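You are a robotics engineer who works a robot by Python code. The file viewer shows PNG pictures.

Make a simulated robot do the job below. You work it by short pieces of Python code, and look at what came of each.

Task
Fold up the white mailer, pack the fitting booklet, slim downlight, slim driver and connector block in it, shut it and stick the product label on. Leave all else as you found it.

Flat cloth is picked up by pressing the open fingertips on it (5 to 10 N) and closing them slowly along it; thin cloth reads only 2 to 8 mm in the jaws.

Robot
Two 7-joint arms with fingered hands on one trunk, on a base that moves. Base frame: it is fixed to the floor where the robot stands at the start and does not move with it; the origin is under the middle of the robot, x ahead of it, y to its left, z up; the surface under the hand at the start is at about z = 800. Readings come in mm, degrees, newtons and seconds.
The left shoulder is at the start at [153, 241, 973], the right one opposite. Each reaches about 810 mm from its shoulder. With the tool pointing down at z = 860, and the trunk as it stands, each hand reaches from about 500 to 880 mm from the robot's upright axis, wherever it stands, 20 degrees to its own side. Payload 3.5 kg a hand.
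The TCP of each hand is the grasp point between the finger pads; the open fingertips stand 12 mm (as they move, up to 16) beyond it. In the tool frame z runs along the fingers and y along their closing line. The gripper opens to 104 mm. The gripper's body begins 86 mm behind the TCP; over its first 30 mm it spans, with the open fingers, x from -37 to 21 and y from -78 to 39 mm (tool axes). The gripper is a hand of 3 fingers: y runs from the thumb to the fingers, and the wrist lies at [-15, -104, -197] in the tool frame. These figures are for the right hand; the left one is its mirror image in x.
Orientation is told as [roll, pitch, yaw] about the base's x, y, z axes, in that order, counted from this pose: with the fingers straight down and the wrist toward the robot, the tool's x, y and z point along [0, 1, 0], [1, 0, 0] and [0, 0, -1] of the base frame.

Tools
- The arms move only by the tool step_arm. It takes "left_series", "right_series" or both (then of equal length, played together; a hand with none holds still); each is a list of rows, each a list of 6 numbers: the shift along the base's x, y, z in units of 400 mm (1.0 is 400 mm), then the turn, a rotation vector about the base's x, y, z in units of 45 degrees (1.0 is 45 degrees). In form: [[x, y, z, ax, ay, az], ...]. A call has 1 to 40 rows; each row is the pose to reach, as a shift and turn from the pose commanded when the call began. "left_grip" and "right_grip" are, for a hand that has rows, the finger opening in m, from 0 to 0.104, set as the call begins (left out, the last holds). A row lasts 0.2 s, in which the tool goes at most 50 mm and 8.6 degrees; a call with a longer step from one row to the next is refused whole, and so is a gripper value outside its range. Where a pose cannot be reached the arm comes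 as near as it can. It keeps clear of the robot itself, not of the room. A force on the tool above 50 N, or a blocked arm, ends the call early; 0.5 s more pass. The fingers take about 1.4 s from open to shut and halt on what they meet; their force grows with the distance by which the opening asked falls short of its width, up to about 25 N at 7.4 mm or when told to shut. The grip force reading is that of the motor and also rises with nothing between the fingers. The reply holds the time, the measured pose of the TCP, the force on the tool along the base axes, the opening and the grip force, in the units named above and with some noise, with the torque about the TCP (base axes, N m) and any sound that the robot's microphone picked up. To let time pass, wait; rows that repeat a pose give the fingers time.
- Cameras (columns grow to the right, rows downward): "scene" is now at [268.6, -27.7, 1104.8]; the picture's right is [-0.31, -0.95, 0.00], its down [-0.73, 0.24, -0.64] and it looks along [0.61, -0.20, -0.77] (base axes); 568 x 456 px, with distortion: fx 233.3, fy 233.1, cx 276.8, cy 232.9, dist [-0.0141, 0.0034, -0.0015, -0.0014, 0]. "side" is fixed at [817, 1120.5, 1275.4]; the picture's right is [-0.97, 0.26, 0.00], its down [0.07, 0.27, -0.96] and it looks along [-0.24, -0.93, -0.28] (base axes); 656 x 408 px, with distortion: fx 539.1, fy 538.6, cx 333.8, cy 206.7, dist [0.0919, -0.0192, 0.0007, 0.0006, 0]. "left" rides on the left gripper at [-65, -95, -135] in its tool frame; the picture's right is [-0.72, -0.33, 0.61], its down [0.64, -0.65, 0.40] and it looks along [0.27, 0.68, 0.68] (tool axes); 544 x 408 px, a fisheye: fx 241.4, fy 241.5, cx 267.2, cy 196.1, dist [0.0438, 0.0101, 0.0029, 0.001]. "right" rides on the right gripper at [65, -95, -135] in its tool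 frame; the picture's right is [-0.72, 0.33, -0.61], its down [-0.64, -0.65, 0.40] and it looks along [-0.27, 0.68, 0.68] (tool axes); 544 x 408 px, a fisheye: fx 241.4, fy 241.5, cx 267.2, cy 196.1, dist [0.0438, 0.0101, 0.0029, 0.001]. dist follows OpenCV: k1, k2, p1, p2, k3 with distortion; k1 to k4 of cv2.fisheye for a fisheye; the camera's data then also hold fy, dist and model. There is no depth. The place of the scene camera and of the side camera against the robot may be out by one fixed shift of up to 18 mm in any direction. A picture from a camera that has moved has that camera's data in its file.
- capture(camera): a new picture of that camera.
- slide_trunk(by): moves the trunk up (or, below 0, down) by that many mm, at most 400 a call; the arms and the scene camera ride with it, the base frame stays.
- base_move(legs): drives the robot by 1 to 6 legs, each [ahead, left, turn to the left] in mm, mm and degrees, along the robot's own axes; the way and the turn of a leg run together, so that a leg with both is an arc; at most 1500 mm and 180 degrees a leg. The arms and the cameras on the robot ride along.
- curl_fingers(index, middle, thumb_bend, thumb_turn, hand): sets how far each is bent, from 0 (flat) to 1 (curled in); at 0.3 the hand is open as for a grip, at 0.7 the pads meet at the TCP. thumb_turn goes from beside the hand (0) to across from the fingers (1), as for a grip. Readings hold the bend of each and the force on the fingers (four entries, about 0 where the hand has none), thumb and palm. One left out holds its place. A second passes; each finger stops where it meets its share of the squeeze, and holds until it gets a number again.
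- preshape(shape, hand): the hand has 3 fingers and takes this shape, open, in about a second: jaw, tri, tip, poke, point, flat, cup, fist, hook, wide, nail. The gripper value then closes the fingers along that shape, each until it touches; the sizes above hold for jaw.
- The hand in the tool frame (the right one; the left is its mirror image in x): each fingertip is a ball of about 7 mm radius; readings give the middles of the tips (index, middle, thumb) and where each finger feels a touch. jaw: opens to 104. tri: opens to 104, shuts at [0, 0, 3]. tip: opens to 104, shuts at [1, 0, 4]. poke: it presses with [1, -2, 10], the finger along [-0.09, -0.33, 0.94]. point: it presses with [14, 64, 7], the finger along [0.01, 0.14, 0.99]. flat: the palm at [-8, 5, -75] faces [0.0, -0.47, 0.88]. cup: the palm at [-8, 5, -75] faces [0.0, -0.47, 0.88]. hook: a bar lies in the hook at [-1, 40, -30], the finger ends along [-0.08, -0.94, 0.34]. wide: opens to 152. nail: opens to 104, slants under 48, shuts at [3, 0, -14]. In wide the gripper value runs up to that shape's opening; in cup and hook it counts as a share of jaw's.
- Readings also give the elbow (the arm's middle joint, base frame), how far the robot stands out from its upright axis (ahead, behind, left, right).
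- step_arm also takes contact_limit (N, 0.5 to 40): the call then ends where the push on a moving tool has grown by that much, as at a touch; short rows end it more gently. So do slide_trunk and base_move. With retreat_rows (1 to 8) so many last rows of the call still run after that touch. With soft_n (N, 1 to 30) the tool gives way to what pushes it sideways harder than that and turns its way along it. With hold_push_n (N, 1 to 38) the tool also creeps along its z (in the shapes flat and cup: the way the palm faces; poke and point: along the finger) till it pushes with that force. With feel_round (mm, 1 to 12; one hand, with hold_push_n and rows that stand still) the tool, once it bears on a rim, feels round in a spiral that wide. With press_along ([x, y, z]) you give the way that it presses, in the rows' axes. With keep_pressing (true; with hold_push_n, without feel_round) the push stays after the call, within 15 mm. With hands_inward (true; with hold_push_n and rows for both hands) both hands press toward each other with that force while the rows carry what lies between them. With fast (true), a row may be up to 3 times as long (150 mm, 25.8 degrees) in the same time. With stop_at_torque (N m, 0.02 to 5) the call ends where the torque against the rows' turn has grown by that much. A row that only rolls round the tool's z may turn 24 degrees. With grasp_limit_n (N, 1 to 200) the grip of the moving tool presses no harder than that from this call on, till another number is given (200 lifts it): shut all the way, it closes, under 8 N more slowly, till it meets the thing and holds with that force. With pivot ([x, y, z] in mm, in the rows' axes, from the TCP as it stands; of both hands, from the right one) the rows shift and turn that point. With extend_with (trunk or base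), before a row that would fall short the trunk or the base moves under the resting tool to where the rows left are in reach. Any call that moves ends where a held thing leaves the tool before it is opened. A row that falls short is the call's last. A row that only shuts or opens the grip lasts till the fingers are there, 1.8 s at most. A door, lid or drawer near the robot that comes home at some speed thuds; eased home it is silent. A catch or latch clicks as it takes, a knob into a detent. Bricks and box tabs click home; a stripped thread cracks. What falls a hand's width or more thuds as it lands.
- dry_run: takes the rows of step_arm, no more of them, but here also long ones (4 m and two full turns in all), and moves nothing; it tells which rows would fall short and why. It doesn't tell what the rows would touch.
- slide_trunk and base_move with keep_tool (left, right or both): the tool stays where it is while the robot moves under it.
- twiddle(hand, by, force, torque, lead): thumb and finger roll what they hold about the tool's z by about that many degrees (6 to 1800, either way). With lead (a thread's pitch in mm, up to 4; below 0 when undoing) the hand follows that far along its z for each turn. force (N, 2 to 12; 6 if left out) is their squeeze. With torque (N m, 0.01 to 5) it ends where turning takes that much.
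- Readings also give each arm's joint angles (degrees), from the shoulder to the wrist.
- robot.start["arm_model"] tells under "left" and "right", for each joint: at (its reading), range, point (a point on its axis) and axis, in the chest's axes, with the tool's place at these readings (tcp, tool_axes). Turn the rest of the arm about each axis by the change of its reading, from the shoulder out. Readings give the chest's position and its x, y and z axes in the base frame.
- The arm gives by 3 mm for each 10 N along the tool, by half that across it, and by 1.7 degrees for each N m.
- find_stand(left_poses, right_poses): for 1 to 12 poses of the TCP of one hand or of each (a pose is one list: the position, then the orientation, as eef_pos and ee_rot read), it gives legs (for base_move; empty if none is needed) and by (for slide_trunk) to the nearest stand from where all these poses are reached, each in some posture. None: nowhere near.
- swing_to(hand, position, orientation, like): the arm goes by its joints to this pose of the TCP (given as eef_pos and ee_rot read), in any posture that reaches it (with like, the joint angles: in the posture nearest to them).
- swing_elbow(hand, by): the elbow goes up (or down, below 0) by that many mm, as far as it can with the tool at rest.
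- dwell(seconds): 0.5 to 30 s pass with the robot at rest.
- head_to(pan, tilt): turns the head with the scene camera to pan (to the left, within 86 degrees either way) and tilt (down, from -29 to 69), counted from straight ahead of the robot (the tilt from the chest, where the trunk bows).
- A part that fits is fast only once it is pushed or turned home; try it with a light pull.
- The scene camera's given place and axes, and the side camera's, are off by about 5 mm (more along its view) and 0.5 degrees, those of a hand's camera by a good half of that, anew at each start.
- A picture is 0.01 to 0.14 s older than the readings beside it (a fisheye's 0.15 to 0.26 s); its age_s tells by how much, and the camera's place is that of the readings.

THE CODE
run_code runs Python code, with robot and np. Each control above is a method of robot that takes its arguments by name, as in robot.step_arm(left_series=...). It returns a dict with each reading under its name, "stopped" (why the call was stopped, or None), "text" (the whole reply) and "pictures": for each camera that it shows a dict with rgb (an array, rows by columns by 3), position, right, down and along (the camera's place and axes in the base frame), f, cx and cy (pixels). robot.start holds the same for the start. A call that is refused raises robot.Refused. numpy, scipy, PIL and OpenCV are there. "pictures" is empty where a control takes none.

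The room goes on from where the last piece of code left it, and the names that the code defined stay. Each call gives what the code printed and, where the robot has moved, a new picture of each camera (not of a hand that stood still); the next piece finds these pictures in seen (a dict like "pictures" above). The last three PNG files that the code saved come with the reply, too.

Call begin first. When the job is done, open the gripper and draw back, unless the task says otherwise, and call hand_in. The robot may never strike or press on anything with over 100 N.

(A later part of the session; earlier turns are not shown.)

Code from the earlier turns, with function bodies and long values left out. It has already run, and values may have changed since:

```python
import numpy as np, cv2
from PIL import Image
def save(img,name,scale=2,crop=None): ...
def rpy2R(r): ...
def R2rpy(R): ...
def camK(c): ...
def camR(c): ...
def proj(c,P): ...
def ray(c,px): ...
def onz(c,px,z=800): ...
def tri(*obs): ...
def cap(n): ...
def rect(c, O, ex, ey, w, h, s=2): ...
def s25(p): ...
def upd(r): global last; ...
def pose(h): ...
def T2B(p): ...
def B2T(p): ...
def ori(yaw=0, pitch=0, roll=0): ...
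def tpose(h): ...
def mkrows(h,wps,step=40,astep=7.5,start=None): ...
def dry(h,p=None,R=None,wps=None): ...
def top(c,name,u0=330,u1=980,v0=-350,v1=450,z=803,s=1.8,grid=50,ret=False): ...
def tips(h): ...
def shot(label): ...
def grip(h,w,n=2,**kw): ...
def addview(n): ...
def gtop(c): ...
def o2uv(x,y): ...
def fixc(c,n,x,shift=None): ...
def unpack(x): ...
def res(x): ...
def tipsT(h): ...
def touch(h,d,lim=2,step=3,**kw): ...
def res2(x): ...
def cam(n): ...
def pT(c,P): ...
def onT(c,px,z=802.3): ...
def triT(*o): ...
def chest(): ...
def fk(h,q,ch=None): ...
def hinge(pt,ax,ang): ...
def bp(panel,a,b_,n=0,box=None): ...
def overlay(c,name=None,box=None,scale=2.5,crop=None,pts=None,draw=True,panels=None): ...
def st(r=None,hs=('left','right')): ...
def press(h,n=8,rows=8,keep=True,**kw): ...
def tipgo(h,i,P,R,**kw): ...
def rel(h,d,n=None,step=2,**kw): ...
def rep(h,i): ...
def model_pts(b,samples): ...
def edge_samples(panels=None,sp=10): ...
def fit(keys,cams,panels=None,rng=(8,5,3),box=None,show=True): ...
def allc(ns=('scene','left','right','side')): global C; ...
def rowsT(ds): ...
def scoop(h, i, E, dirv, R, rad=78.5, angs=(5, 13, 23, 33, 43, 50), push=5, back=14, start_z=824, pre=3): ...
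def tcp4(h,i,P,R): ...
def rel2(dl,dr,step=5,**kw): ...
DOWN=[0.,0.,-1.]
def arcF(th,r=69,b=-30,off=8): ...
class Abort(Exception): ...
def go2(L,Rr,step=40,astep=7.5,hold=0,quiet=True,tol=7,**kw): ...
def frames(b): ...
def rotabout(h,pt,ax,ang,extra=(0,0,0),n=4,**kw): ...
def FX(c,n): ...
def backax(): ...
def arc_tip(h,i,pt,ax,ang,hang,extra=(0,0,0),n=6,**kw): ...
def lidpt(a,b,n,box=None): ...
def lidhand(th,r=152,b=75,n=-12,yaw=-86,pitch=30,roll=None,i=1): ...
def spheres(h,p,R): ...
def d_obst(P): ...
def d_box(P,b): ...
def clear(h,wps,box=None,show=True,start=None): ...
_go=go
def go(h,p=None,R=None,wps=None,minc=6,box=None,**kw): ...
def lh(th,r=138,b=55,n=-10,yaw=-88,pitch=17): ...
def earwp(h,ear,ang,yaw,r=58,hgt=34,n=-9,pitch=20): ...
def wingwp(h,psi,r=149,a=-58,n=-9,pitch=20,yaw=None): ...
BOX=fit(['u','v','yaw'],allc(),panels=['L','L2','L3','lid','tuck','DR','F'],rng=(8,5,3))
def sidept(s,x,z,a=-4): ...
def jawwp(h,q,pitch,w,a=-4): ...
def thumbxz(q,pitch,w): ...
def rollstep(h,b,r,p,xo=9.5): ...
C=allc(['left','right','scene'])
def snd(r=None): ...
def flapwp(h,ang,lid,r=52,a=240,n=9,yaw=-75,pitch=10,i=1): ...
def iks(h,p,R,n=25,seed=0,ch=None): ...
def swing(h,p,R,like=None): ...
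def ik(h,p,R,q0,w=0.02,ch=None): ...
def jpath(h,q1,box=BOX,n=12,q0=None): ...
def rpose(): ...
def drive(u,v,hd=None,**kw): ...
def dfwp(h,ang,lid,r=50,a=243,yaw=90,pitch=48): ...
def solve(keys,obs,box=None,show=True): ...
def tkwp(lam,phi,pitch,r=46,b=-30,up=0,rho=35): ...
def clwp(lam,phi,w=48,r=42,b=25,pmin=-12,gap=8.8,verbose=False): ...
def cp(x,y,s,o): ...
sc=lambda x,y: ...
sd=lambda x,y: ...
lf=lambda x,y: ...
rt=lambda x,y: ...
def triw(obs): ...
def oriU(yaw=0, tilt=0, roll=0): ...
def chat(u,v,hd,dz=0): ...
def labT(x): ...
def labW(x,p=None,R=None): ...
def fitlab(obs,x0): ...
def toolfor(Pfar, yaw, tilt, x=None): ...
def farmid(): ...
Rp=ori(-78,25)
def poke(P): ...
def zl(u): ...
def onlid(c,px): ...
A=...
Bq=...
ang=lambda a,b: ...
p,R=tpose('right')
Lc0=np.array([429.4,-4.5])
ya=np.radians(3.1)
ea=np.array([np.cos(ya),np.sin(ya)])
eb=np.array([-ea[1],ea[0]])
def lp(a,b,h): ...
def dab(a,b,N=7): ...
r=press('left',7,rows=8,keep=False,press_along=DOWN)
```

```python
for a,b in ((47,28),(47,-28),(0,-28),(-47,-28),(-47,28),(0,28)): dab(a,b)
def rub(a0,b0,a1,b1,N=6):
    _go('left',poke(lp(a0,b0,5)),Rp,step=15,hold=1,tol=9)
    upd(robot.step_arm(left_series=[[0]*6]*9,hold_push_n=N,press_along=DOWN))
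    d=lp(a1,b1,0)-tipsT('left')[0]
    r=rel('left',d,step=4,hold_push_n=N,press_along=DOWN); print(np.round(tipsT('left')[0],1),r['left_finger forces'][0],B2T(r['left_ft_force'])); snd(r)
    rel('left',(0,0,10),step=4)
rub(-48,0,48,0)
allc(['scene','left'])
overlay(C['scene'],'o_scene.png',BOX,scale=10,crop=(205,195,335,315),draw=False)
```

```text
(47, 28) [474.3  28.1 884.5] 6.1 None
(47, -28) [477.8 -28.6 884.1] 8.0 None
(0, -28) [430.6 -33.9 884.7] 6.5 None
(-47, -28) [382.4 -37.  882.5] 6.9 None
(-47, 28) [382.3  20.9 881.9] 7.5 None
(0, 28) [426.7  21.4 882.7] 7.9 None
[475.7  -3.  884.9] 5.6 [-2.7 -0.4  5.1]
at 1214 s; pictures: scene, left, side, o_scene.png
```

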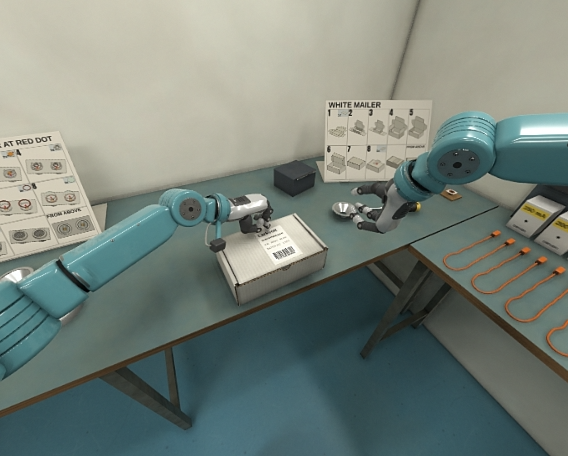

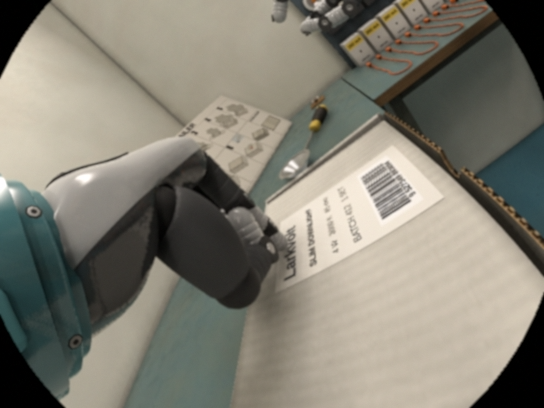

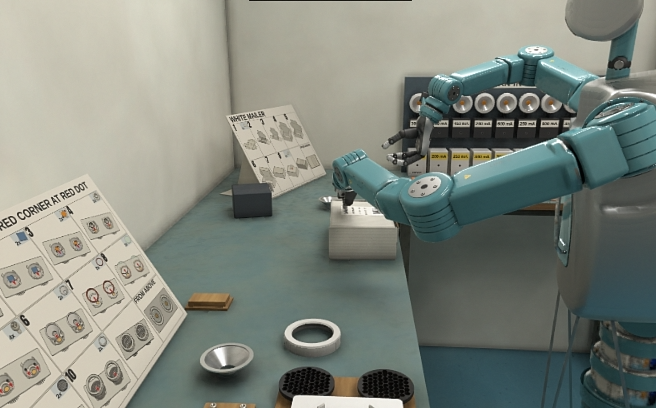

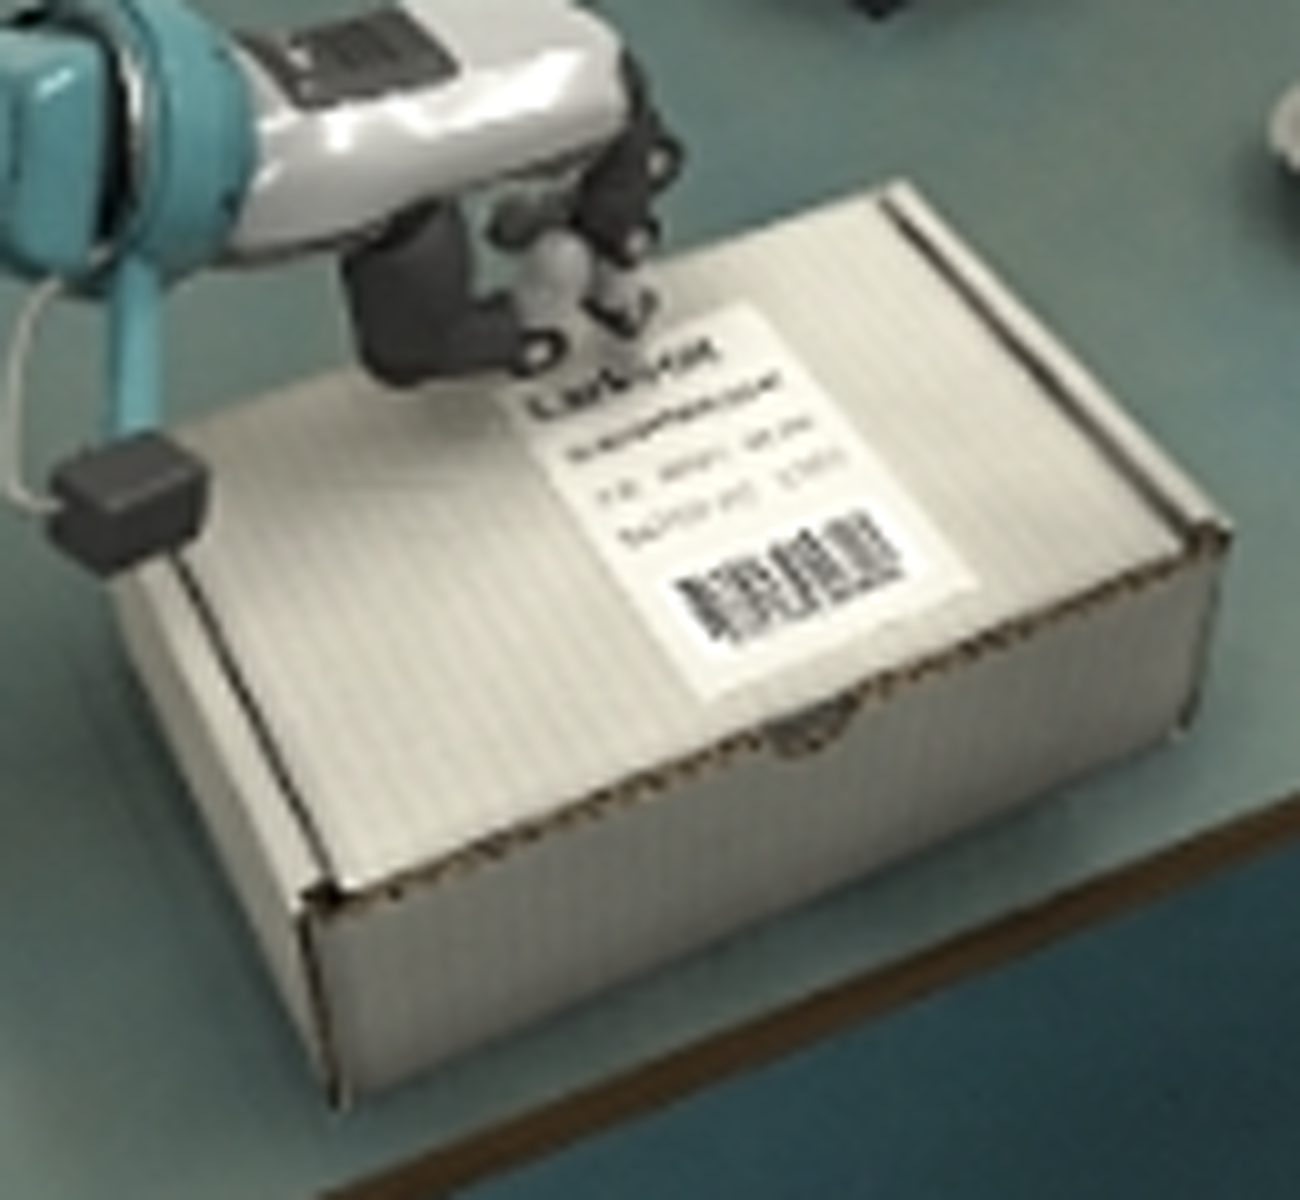

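```python
rub(-48,24,48,24); rub(-48,-24,48,-24)
p,R=tpose('left')
r=go('left',wps=[(p+[0,10,50],Rp),((450,130,1010),ori(-70,25))],box=None,step=20,hold=2,tol=12)
r=upd(robot.preshape(shape='jaw',hand='left')); r=grip('left',90,n=3); r=grip('right',90,n=6); st(r)
allc(['scene','side','left','right'])
overlay(C['scene'],'o_scene.png',BOX,scale=10,crop=(205,195,335,315),draw=False)
overlay(C['left'],'o_left.png',BOX,scale=4,crop=(270,90,520,330),draw=False)
overlay(C['side'],'o_side.png',BOX,scale=10,crop=(315,180,415,270),draw=False)
```

```text
[473.3  24.  885. ] 6.5 [-2.  -1.   6.7]
[479.1 -32.3 885.7] 4.9 [-1.6  0.4  4.2]
L [ 449.5  131.4 1012. ] z [0.14, -0.39, -0.91] y [0.31, -0.85, 0.42] F [ 0.3  0.4 -0.5] w 91.5 ff [0.1, 0.0, 0.1, 0.0, 0.0, 0.0] elb [316, 552, 1055] q [79, 44, -57, 106, 72, -49, 8]
R [ 359.6 -161.8  992.4] z [0.92, 0.04, -0.4] y [-0.4, 0.08, -0.91] F [-1.1 -1.   0.7] w 93.6 ff [0.0, 0.0, 0.1, 0.0, 0.0, 0.0] elb [-29, -274, 1223] q [131, 52, -122, 109, 91, -50, -142]
at 1242 s; pictures: scene, right, left, side, o_scene.png, o_left.png, o_side.png
```

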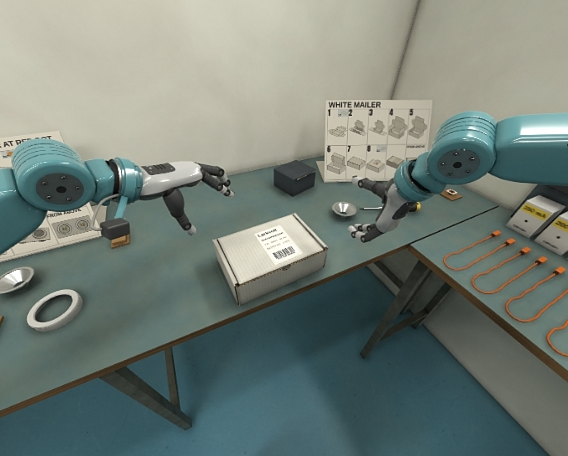

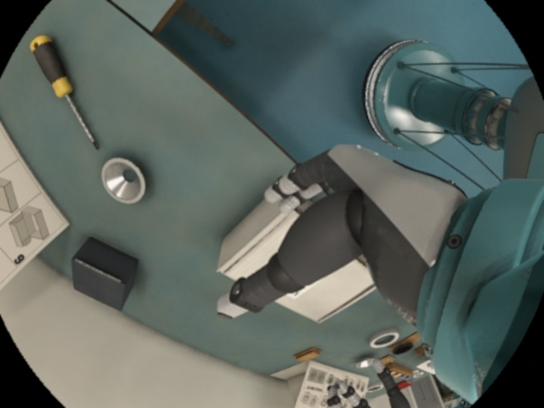

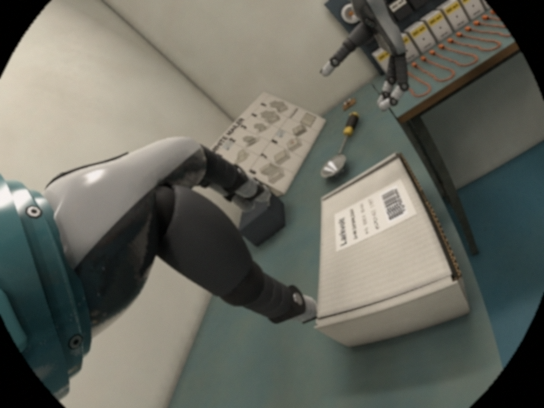

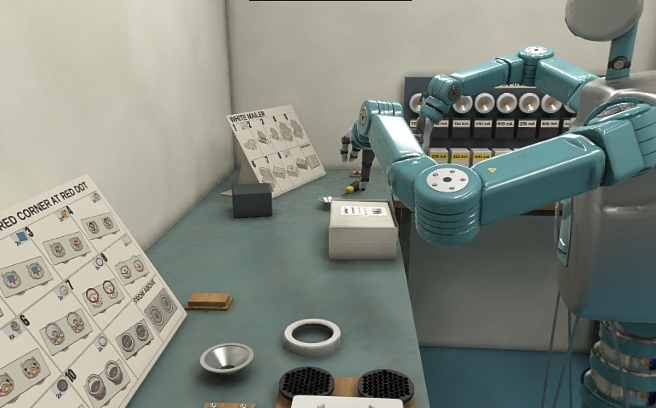

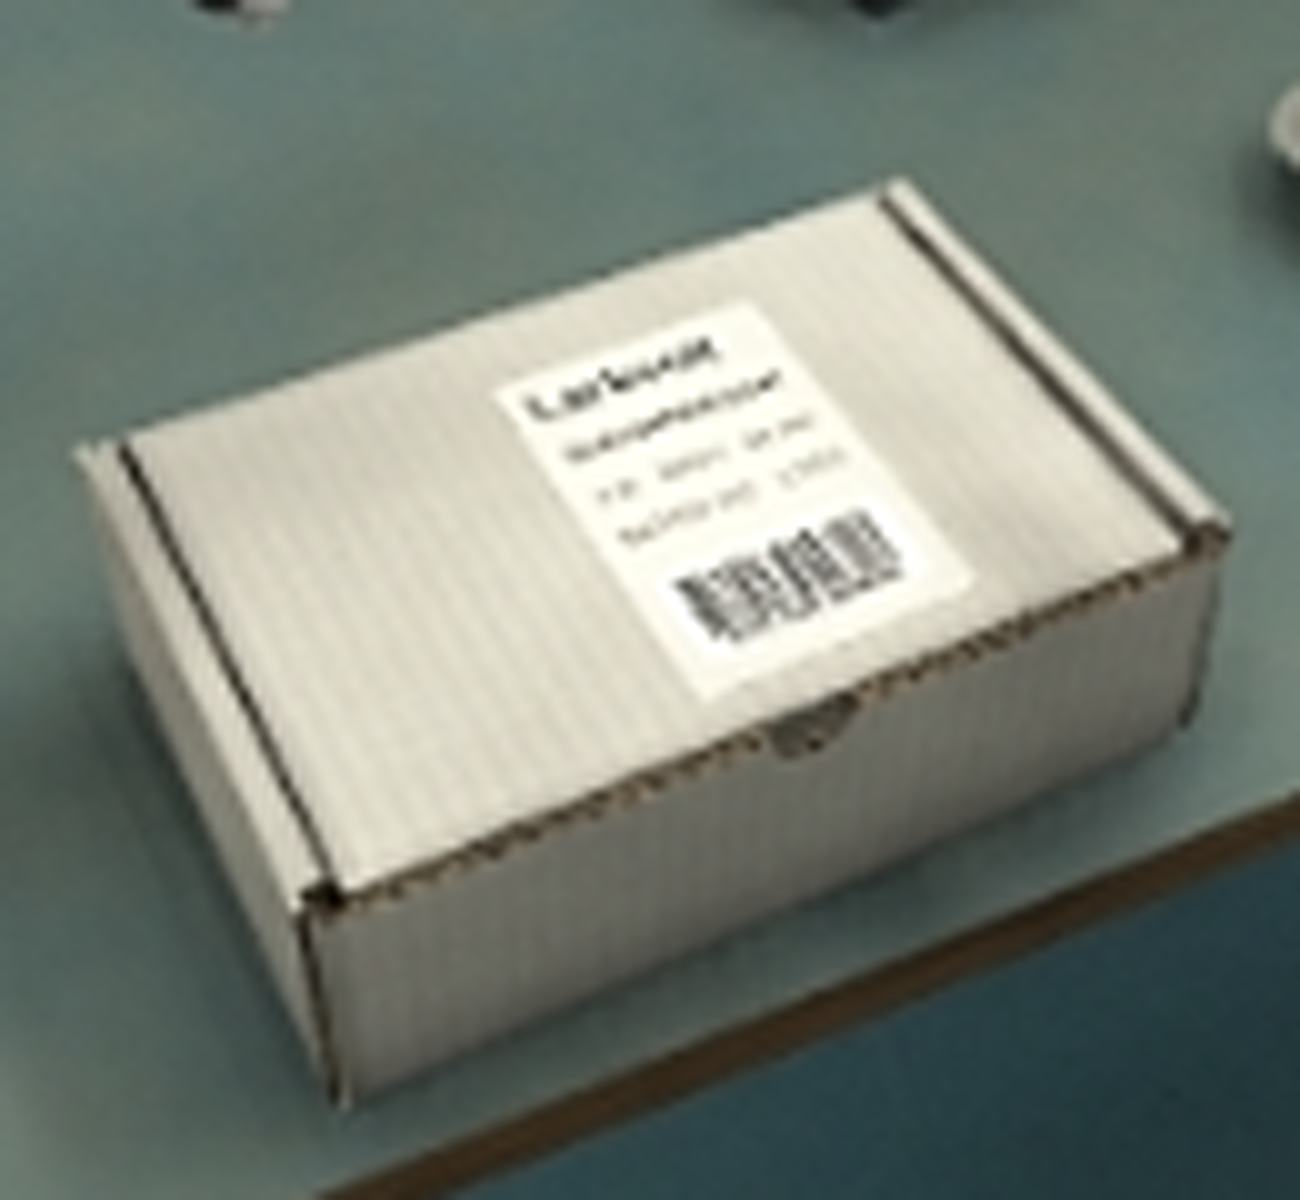

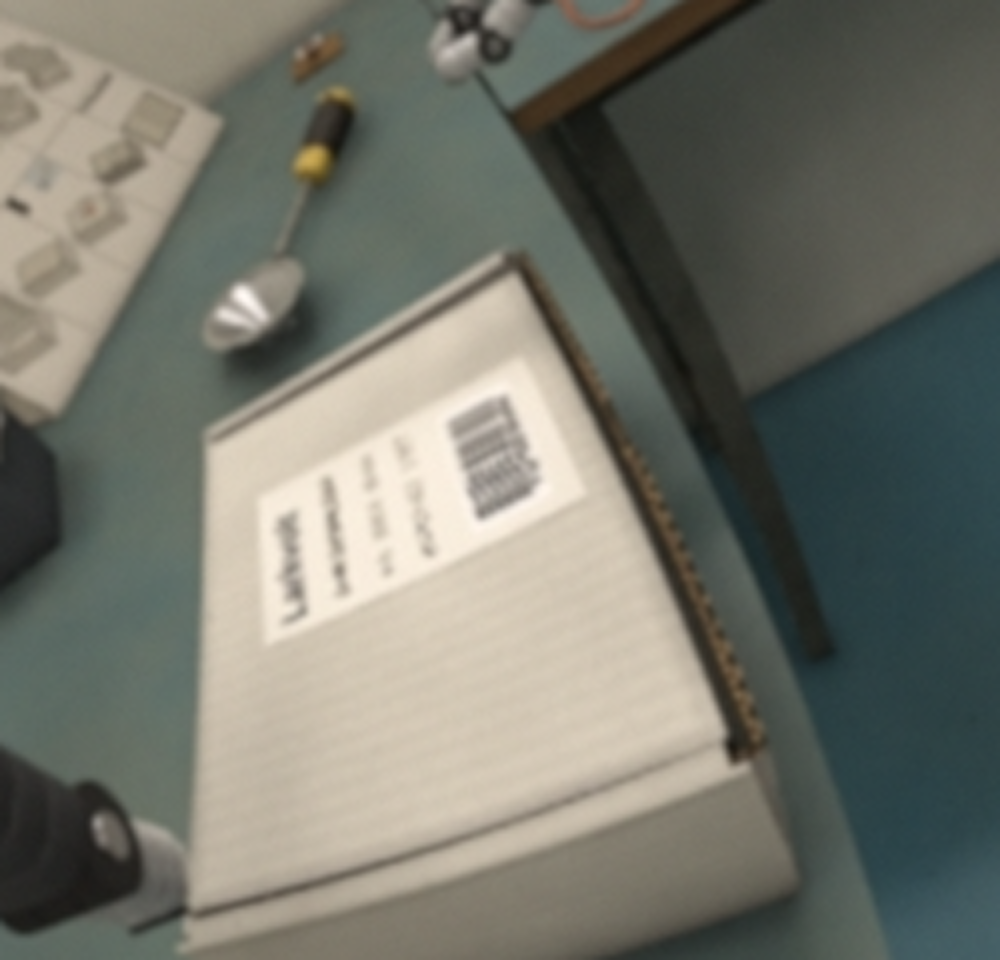

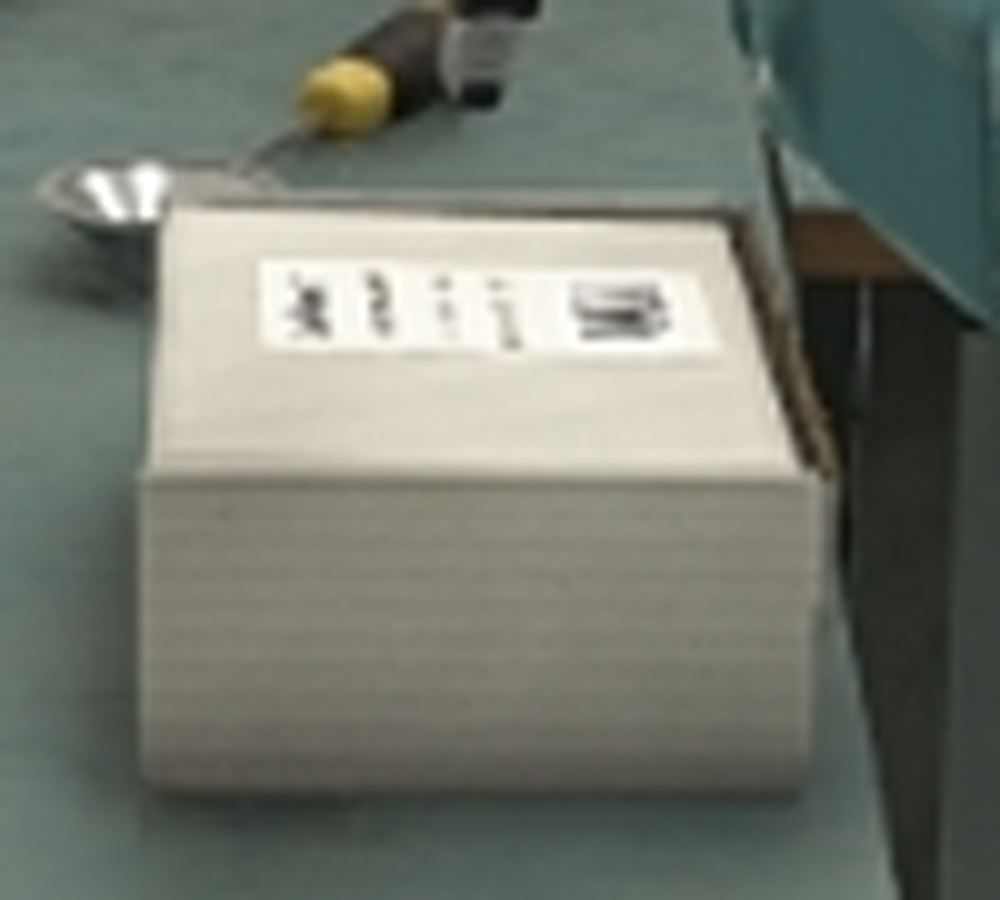

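```python
p,R=tpose('right')
r=go('right',p+[-30,-70,40],R,box=BOX,step=20,hold=1,tol=15)
r=go('left',(420,230,1040),ori(-65,25),box=BOX,step=20,hold=1,tol=15)
r=upd(robot.dwell(seconds=15)); st(r)
allc(['scene','side','left','right'])
s0=robot.start['pictures']['side']['rgb']; s1=C['side']['rgb']
im=np.vstack([s0[90:408,0:520],s1[90:408,0:520]])
Image.fromarray(cv2.resize(im,None,fx=2,fy=2,interpolation=cv2.INTER_CUBIC)).save('cmp.png')
c0=robot.start['pictures']['scene']
Image.fromarray(cv2.resize(c0['rgb'],None,fx=2,fy=2,interpolation=cv2.INTER_CUBIC)).save('start_scene.png')
overlay(C['scene'],'o_scene.png',BOX,scale=2,draw=False)
```

```text
L [ 419.7  227.2 1038.4] z [0.18, -0.38, -0.91] y [0.38, -0.82, 0.42] F [-0.4 -0.5  0.5] w 91.7 ff [0.1, 0.0, 0.0, 0.1, 0.0, 0.0] elb [264, 646, 1082] q [76, 64, -52, 123, 77, -48, 14]
R [ 329.5 -229.8 1035.3] z [0.92, 0.04, -0.4] y [-0.4, 0.08, -0.91] F [-0.6  0.   0. ] w 93.1 ff [0.0, 0.0, 0.0, 0.0, 0.0, 0.0] elb [-83, -292, 1215] q [137, 62, -121, 105, 100, -58, -159]
at 1260 s; pictures: scene, right, left, side, cmp.png, start_scene.png, o_scene.png
```

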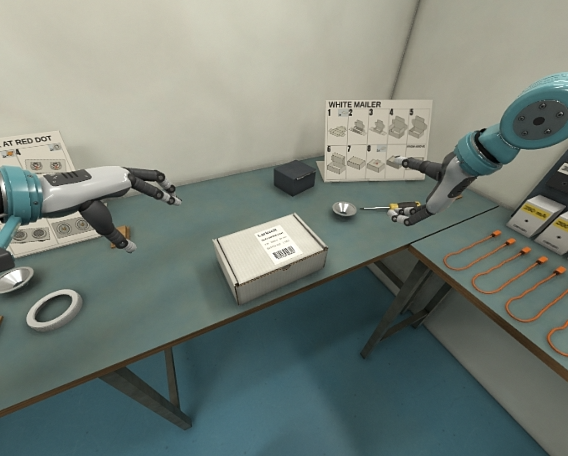

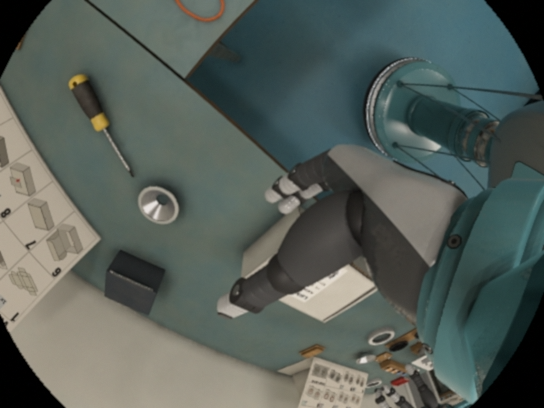

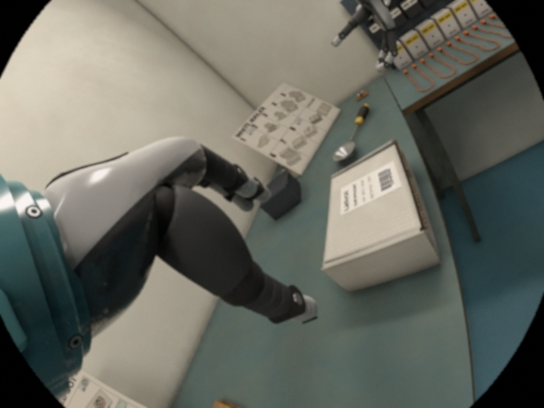

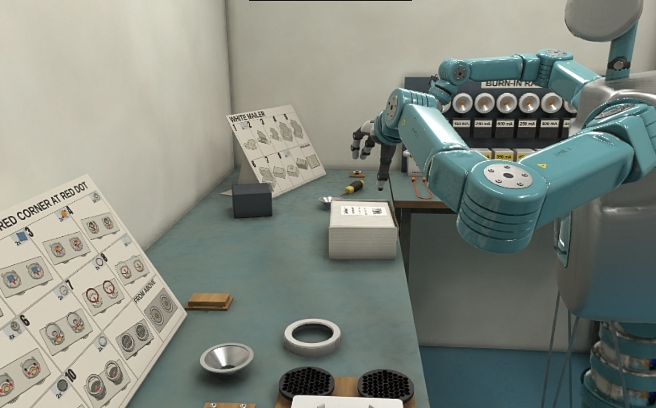

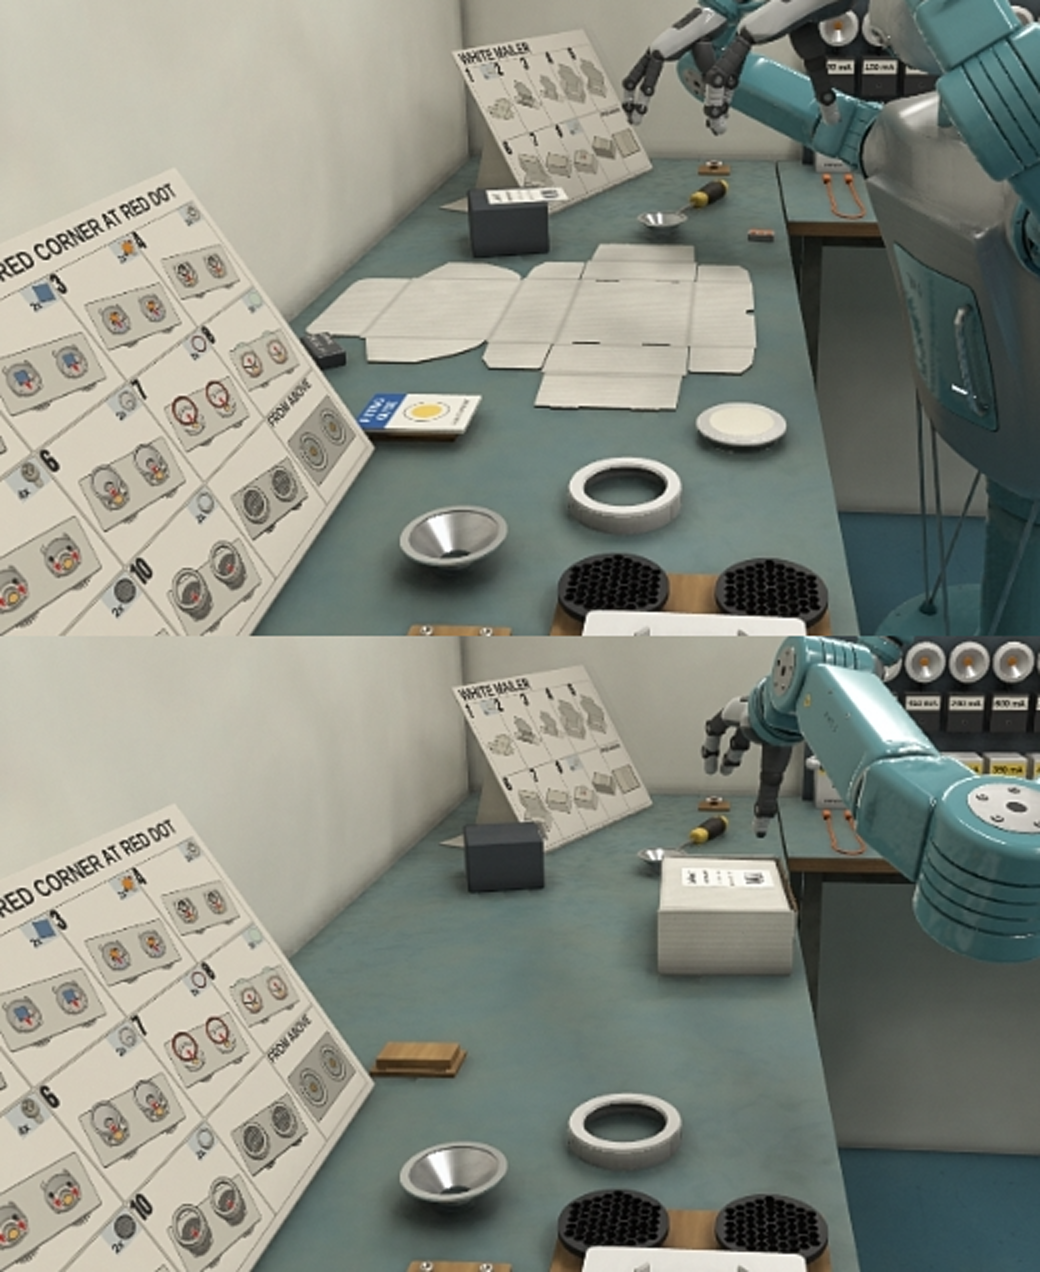

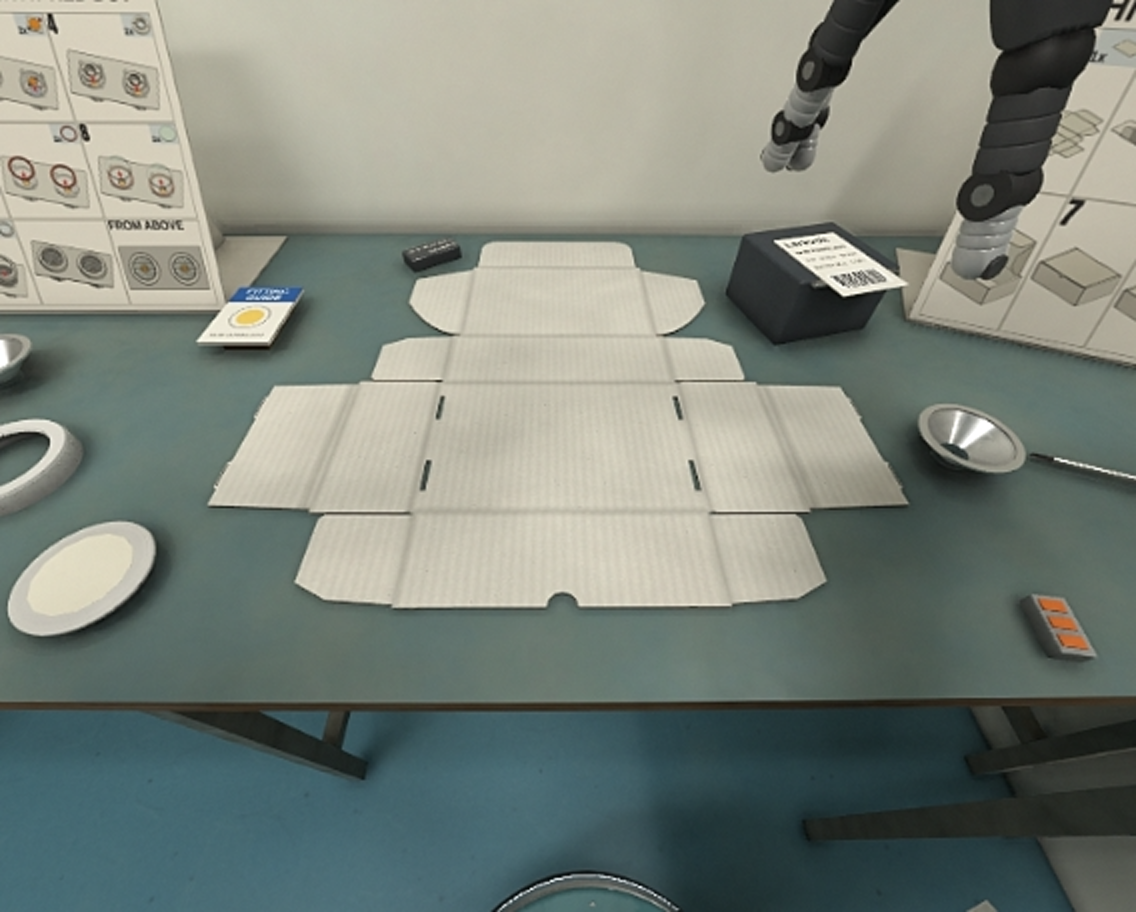

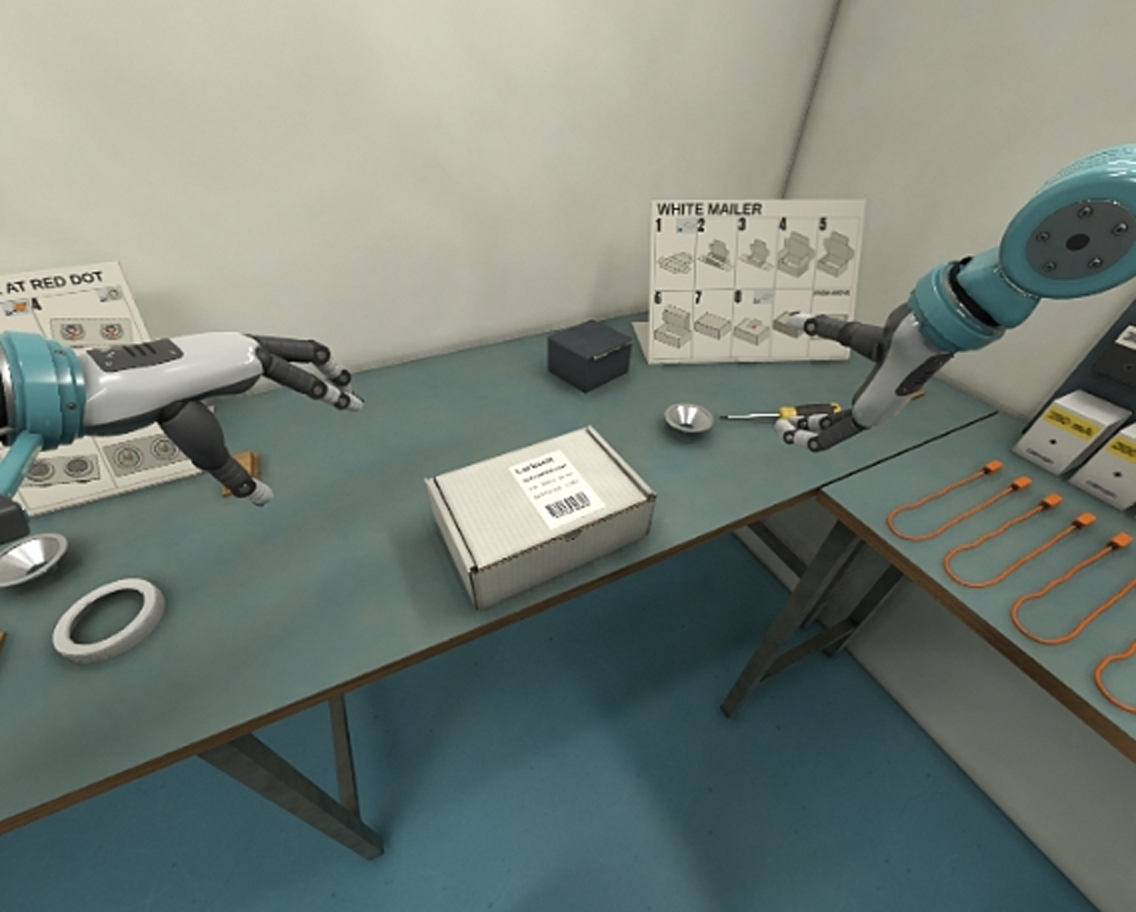

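Request:
hand_in()

```text
Handed in.
```

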